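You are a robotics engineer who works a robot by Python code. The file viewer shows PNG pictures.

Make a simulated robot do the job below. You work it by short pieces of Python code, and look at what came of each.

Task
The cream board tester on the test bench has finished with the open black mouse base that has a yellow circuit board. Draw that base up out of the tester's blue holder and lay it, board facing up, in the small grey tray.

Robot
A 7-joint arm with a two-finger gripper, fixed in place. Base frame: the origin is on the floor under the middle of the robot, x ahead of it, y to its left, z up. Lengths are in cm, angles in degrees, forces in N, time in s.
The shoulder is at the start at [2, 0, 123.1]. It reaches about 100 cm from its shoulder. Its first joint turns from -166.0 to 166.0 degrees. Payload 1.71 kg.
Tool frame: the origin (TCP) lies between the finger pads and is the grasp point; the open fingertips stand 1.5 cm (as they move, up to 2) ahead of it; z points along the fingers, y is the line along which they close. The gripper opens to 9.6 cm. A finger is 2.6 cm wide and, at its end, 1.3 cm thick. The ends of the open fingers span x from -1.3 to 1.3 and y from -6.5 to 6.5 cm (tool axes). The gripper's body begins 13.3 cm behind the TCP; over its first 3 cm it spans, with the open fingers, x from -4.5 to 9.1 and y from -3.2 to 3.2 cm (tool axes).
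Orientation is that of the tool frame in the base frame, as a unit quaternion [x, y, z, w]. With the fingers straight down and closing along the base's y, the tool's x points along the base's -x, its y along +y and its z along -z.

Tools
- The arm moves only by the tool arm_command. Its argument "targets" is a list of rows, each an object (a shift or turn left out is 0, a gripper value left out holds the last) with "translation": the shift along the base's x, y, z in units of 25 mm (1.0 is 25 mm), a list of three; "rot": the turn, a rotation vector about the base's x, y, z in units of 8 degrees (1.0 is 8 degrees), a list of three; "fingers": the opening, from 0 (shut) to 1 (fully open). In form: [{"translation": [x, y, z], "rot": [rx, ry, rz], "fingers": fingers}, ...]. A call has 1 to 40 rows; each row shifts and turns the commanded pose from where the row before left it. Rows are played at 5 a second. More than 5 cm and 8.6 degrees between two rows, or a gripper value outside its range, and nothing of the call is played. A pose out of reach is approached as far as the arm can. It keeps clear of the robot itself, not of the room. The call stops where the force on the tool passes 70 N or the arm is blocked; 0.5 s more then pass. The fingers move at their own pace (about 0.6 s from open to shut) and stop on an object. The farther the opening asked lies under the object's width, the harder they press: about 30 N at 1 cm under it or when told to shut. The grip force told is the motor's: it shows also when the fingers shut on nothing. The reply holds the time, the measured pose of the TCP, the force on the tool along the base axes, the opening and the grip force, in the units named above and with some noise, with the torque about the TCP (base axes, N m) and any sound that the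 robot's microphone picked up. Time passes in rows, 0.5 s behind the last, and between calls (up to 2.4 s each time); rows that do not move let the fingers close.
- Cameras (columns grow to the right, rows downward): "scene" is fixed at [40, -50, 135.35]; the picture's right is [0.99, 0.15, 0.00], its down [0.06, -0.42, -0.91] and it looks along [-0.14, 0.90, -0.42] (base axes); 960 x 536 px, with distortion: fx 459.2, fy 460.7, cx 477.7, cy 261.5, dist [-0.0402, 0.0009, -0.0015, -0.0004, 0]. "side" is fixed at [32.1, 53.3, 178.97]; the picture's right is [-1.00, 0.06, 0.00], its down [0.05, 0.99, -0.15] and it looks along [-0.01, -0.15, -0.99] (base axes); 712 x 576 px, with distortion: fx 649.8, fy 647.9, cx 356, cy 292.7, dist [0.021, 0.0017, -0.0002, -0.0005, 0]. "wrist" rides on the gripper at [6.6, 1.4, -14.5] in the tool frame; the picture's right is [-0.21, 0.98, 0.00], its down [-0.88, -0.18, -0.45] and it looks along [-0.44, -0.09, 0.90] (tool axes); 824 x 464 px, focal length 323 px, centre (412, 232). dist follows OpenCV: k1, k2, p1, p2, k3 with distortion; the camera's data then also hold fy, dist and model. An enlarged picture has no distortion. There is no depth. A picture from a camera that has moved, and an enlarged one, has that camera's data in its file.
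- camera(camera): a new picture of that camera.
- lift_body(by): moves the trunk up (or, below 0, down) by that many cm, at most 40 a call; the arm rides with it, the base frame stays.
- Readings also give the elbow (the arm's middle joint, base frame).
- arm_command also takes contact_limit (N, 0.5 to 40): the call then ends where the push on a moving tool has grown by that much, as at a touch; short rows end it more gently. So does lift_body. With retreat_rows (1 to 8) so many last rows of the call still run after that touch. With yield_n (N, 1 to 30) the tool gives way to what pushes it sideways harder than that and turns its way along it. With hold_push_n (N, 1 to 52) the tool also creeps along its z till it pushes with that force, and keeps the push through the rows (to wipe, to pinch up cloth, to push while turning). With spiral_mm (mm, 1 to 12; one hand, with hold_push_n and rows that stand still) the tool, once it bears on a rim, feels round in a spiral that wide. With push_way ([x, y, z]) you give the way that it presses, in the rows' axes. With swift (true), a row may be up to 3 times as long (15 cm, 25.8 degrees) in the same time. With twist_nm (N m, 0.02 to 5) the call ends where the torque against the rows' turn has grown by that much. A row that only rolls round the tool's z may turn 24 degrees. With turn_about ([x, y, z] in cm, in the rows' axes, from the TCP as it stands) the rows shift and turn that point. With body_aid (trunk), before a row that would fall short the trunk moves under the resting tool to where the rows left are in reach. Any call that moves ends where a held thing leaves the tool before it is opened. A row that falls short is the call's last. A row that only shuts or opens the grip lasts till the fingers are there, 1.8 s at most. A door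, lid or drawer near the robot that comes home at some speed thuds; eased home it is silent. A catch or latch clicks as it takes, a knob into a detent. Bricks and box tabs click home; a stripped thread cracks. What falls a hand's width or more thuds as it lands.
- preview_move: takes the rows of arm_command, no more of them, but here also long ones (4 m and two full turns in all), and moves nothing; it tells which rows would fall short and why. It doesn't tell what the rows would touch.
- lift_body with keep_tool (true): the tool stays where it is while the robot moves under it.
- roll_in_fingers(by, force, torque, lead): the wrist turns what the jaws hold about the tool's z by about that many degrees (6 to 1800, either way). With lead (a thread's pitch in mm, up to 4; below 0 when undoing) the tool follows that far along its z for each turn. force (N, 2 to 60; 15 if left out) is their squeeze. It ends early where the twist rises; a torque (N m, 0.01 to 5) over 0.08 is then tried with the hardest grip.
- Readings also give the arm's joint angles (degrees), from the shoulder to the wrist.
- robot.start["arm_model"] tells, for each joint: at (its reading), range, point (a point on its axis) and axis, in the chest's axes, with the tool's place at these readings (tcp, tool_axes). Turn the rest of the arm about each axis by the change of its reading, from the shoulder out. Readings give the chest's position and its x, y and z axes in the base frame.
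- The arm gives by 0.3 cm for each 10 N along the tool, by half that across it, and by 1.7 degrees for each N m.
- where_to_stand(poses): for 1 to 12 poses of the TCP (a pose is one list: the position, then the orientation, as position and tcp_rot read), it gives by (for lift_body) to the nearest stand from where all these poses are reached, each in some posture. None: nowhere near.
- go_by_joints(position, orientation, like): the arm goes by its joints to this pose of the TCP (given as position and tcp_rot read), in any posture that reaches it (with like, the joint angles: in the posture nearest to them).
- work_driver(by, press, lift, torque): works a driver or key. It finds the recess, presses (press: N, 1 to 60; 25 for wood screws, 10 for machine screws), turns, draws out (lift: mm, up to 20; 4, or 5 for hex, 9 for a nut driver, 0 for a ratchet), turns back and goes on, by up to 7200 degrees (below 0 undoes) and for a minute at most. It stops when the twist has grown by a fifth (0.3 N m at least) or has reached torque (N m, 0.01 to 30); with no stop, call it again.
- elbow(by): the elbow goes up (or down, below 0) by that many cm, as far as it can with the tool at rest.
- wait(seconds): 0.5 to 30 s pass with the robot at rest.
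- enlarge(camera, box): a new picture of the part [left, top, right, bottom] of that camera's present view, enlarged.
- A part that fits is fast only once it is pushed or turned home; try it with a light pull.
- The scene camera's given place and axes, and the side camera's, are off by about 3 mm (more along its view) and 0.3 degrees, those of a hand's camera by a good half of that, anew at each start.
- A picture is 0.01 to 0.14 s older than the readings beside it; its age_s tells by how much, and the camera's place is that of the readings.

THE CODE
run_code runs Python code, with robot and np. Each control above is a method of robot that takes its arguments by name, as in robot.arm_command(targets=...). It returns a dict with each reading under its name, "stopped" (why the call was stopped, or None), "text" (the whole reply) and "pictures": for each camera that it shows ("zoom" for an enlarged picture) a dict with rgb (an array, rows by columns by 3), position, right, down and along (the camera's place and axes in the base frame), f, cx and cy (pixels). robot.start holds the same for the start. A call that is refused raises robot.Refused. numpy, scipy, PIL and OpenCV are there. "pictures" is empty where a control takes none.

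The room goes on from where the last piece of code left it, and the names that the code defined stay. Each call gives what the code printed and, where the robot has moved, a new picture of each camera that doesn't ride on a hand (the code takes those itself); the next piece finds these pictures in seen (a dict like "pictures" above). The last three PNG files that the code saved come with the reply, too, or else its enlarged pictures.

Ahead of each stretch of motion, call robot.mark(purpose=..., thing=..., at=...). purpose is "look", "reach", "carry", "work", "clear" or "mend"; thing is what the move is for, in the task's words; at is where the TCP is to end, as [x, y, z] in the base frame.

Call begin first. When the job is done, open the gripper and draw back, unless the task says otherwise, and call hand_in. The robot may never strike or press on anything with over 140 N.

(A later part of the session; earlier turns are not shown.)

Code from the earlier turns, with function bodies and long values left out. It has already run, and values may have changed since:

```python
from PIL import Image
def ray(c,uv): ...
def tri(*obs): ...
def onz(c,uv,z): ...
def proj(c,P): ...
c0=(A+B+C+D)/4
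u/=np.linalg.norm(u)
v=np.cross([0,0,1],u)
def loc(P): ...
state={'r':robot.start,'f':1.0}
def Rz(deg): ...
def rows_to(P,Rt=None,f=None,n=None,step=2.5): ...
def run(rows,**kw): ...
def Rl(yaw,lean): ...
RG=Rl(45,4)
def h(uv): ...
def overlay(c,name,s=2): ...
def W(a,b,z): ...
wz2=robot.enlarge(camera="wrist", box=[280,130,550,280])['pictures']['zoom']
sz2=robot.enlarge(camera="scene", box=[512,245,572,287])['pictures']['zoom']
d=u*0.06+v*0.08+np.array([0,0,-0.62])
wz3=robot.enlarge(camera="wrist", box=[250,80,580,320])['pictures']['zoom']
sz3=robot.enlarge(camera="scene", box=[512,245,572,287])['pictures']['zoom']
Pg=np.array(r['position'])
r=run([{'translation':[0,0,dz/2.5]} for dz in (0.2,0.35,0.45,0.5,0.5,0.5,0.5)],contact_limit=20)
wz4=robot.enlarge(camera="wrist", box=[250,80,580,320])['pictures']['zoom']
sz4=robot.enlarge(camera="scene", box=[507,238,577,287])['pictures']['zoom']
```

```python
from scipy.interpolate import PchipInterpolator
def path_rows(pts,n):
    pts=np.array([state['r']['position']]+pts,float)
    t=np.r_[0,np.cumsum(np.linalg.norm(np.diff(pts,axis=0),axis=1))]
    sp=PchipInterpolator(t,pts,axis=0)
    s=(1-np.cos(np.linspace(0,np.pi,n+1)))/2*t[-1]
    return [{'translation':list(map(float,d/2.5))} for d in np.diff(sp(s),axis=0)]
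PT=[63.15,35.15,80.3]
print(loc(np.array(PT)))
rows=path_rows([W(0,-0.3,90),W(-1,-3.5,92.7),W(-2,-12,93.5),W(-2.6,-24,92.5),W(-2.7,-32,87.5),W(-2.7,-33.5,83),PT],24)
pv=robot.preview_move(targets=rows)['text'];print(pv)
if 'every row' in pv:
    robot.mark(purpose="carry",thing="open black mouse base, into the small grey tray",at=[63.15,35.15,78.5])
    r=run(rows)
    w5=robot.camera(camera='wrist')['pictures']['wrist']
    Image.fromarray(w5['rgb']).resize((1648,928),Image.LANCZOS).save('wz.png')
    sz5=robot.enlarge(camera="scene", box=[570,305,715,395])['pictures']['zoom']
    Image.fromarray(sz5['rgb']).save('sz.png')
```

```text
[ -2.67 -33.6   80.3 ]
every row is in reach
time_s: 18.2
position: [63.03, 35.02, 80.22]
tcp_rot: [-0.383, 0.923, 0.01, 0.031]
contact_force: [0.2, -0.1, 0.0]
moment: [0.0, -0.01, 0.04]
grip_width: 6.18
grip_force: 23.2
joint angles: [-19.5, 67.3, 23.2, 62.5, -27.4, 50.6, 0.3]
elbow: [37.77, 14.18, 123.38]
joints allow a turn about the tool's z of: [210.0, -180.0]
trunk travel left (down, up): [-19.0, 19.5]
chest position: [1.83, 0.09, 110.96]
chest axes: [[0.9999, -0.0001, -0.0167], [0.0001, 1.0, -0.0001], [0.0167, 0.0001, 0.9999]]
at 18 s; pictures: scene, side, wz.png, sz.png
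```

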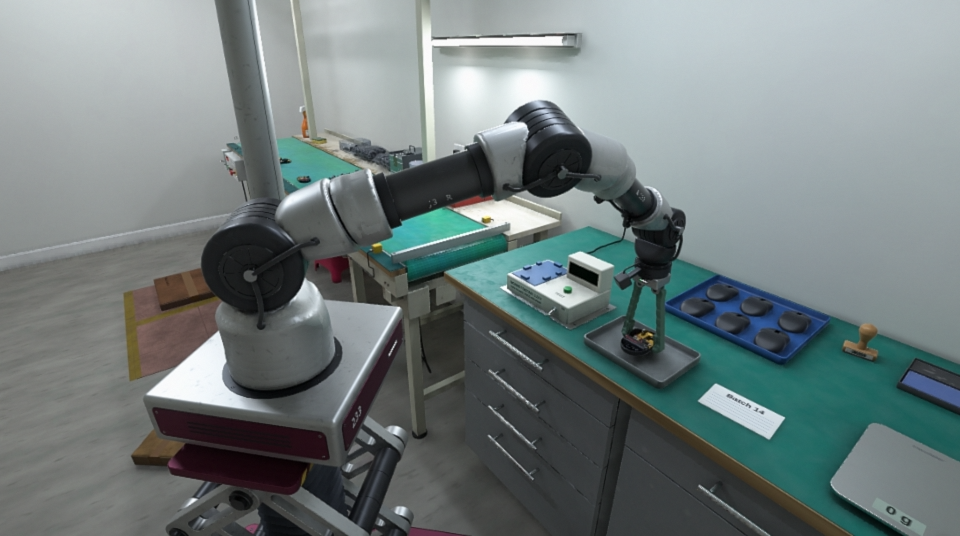

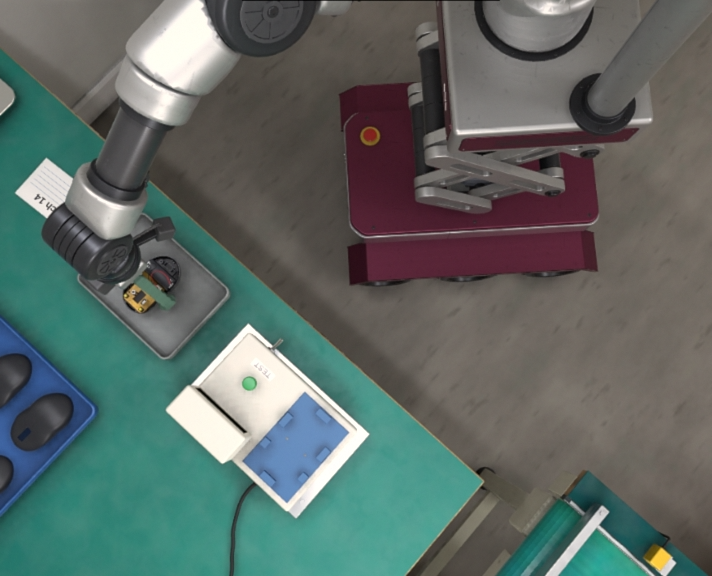

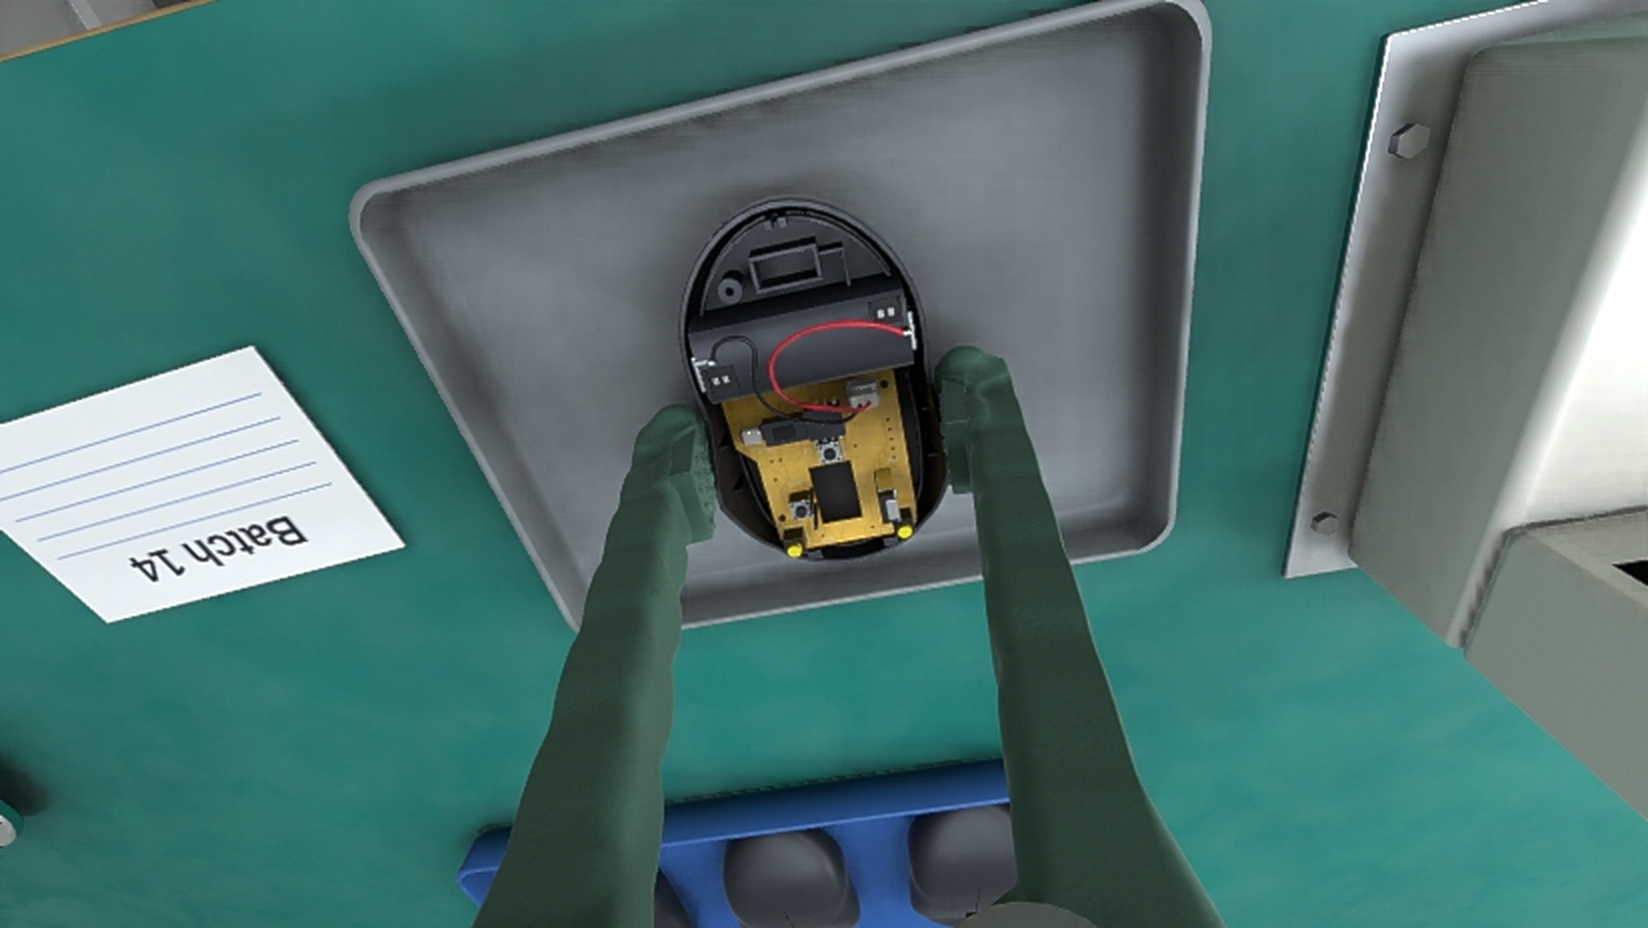

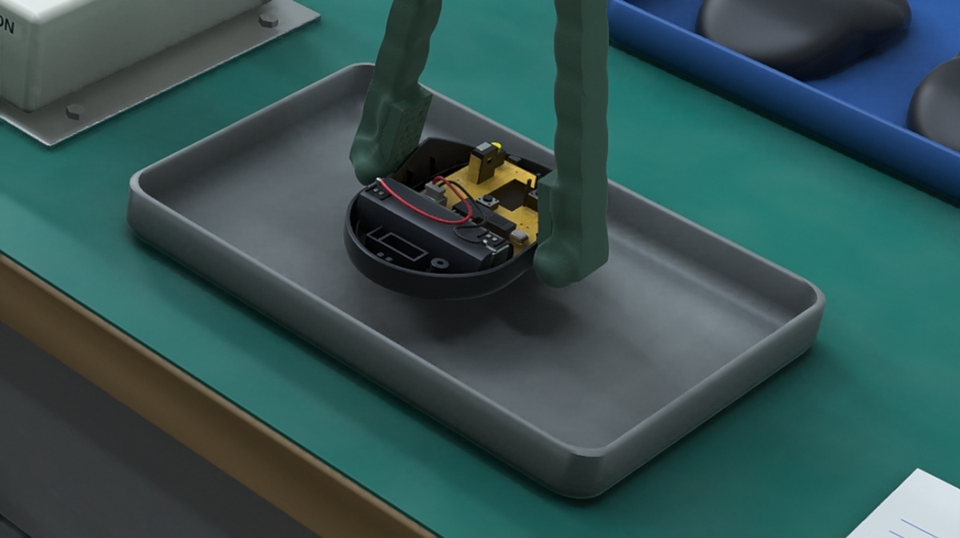

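```python
r=run([{'translation':[0,0,-dz/2.5]} for dz in (0.35,0.4,0.3,0.2,0.15,0.15,0.12,0.12,0.12,0.12,0.12,0.12,0.12)],contact_limit=3)
print(r['stopped'])
sz6=robot.enlarge(camera="scene", box=[605,325,680,372])['pictures']['zoom']
Image.fromarray(sz6['rgb']).save('sz.png')
```

```text
time_s: 20.7
position: [63.07, 34.97, 78.45]
tcp_rot: [-0.383, 0.923, 0.011, 0.031]
contact_force: [0.2, -0.8, 0.2]
moment: [0.02, 0.0, 0.0]
grip_width: 6.18
grip_force: 23.0
joint angles: [-19.7, 68.9, 22.7, 62.0, -27.6, 49.3, 0.3]
elbow: [38.0, 14.54, 122.02]
joints allow a turn about the tool's z of: [210.0, -180.0]
trunk travel left (down, up): [-19.0, 19.5]
chest position: [1.83, 0.08, 110.96]
chest axes: [[0.9999, 0.0, -0.0167], [0.0, 1.0, 0.0], [0.0167, 0.0, 0.9999]]
stopped in row 10: the force on the tool changed by as much as was asked; the commanded pose now lies on the row's line, as far along as the tool got
stopped in row 10: the force on the tool changed by as much as was asked; the commanded pose now lies on the row's line, as far along as the tool got
at 21 s; pictures: scene, side, sz.png
```

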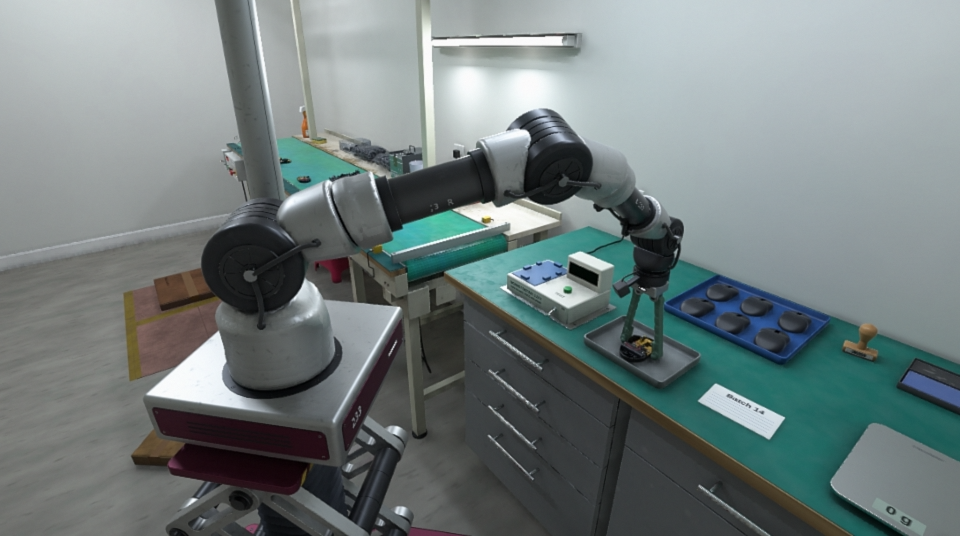

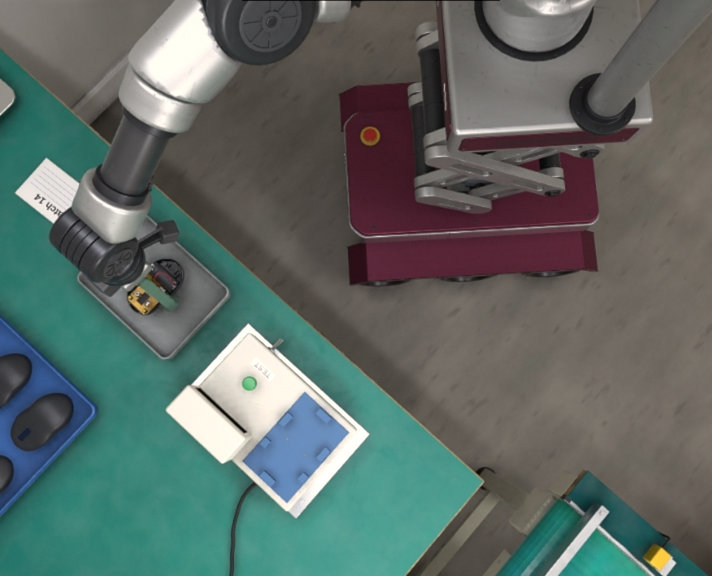

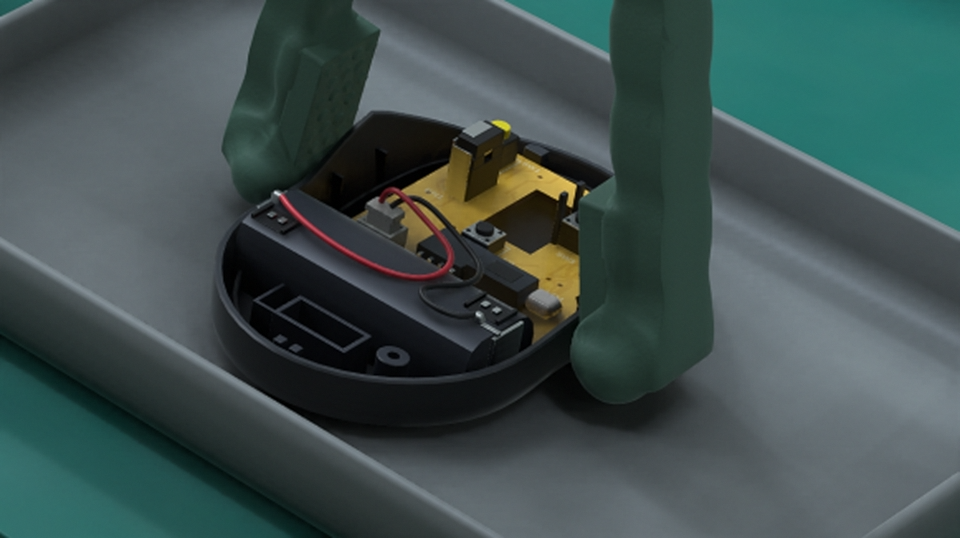

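```python
p=np.array(r['position']);E=p+np.array([-2,-2,15])
robot.mark(purpose="clear",thing="open black mouse base in the small grey tray",at=[float(x) for x in E])
rows=[{'fingers':0.7},{'fingers':0.85}]
up=path_rows([list(p+[0,0,5]),list(E)],9)
for i,x in enumerate(up): x['fingers']=min(1.0,0.9+0.05*i)
r=run(rows+up)
for n,c,b in (('a',"scene",[570,305,715,395]),('b',"side",[60,195,260,375]),('c',"scene",[495,235,625,335])):
    Image.fromarray(robot.enlarge(camera=c,box=b)['pictures']['zoom']['rgb']).save(n+'.png')
```

```text
time_s: 23.7
position: [61.18, 32.97, 93.61]
tcp_rot: [-0.385, 0.922, 0.013, 0.031]
contact_force: [1.4, 0.8, -0.2]
moment: [0.01, 0.01, -0.02]
grip_width: 9.62
grip_force: 0.0
joint angles: [-16.3, 52.5, 25.5, 70.3, -23.4, 57.5, -1.4]
elbow: [34.2, 10.95, 132.75]
joints allow a turn about the tool's z of: [210.0, -190.0]
trunk travel left (down, up): [-19.0, 19.5]
chest position: [1.81, 0.08, 110.96]
chest axes: [[0.9999, 0.0, -0.0165], [0.0, 1.0, 0.0], [0.0165, 0.0, 0.9999]]
at 24 s; pictures: scene, side, a.png, b.png, c.png
```

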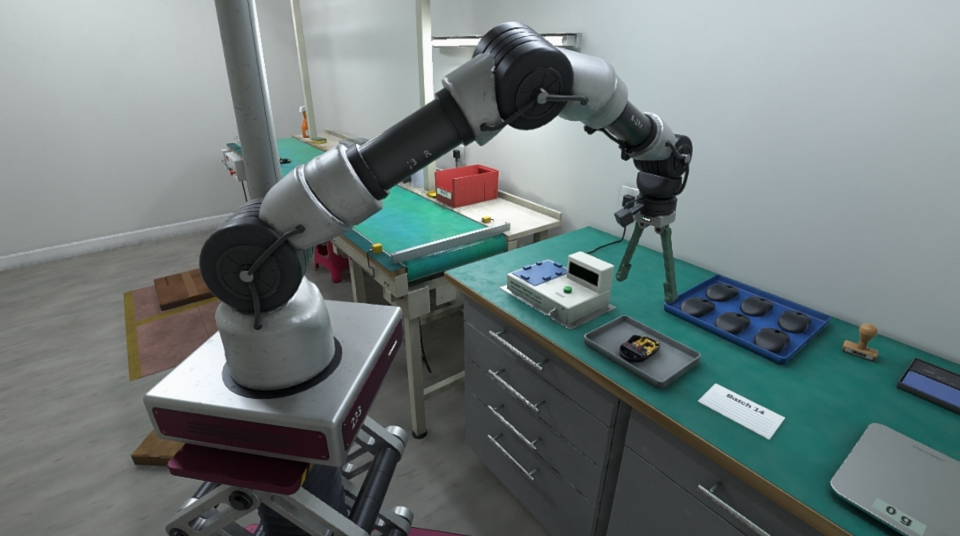

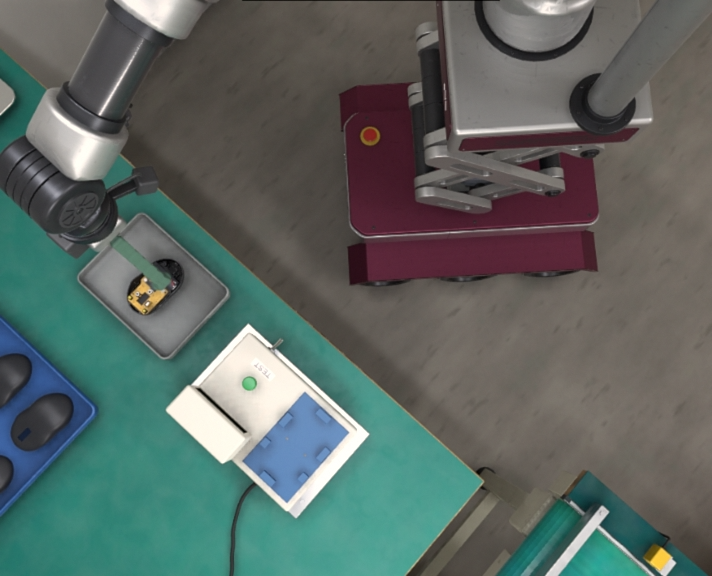

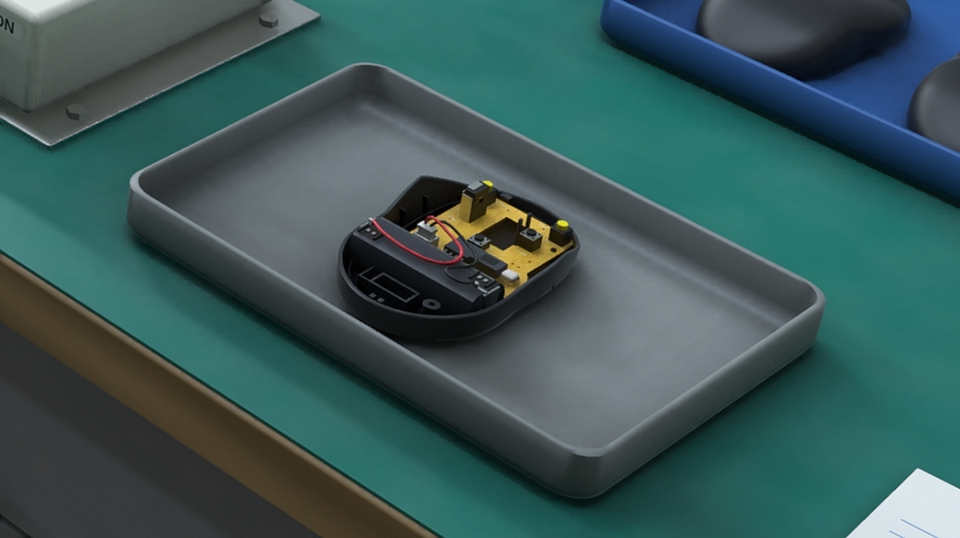

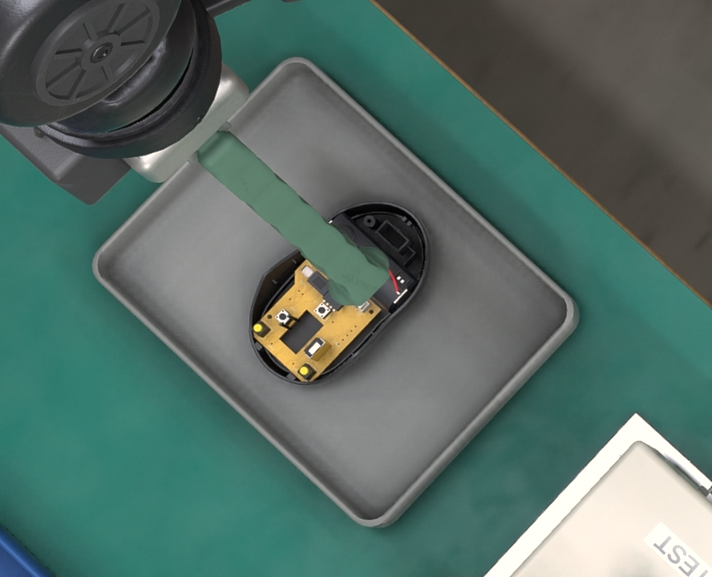

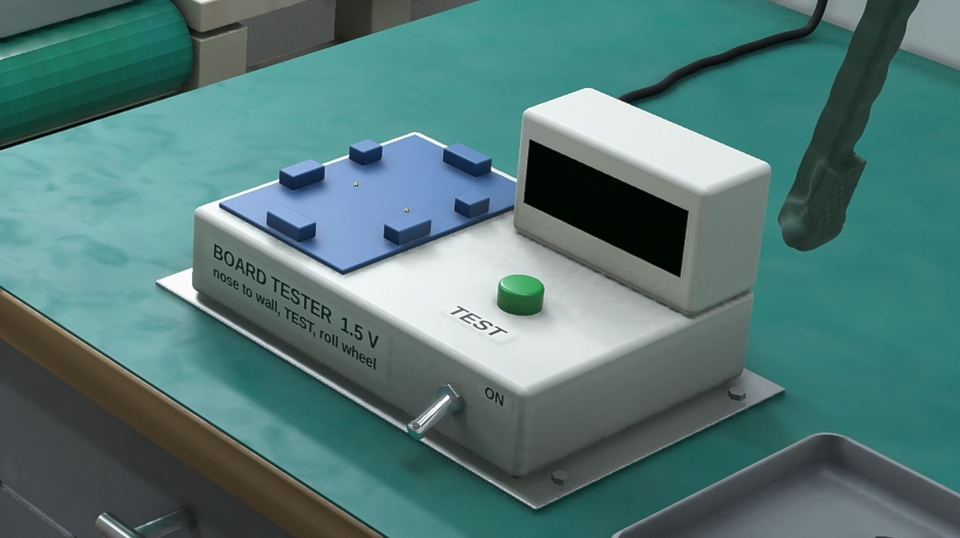

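Request:
hand_in()

```text
Handed in.
```

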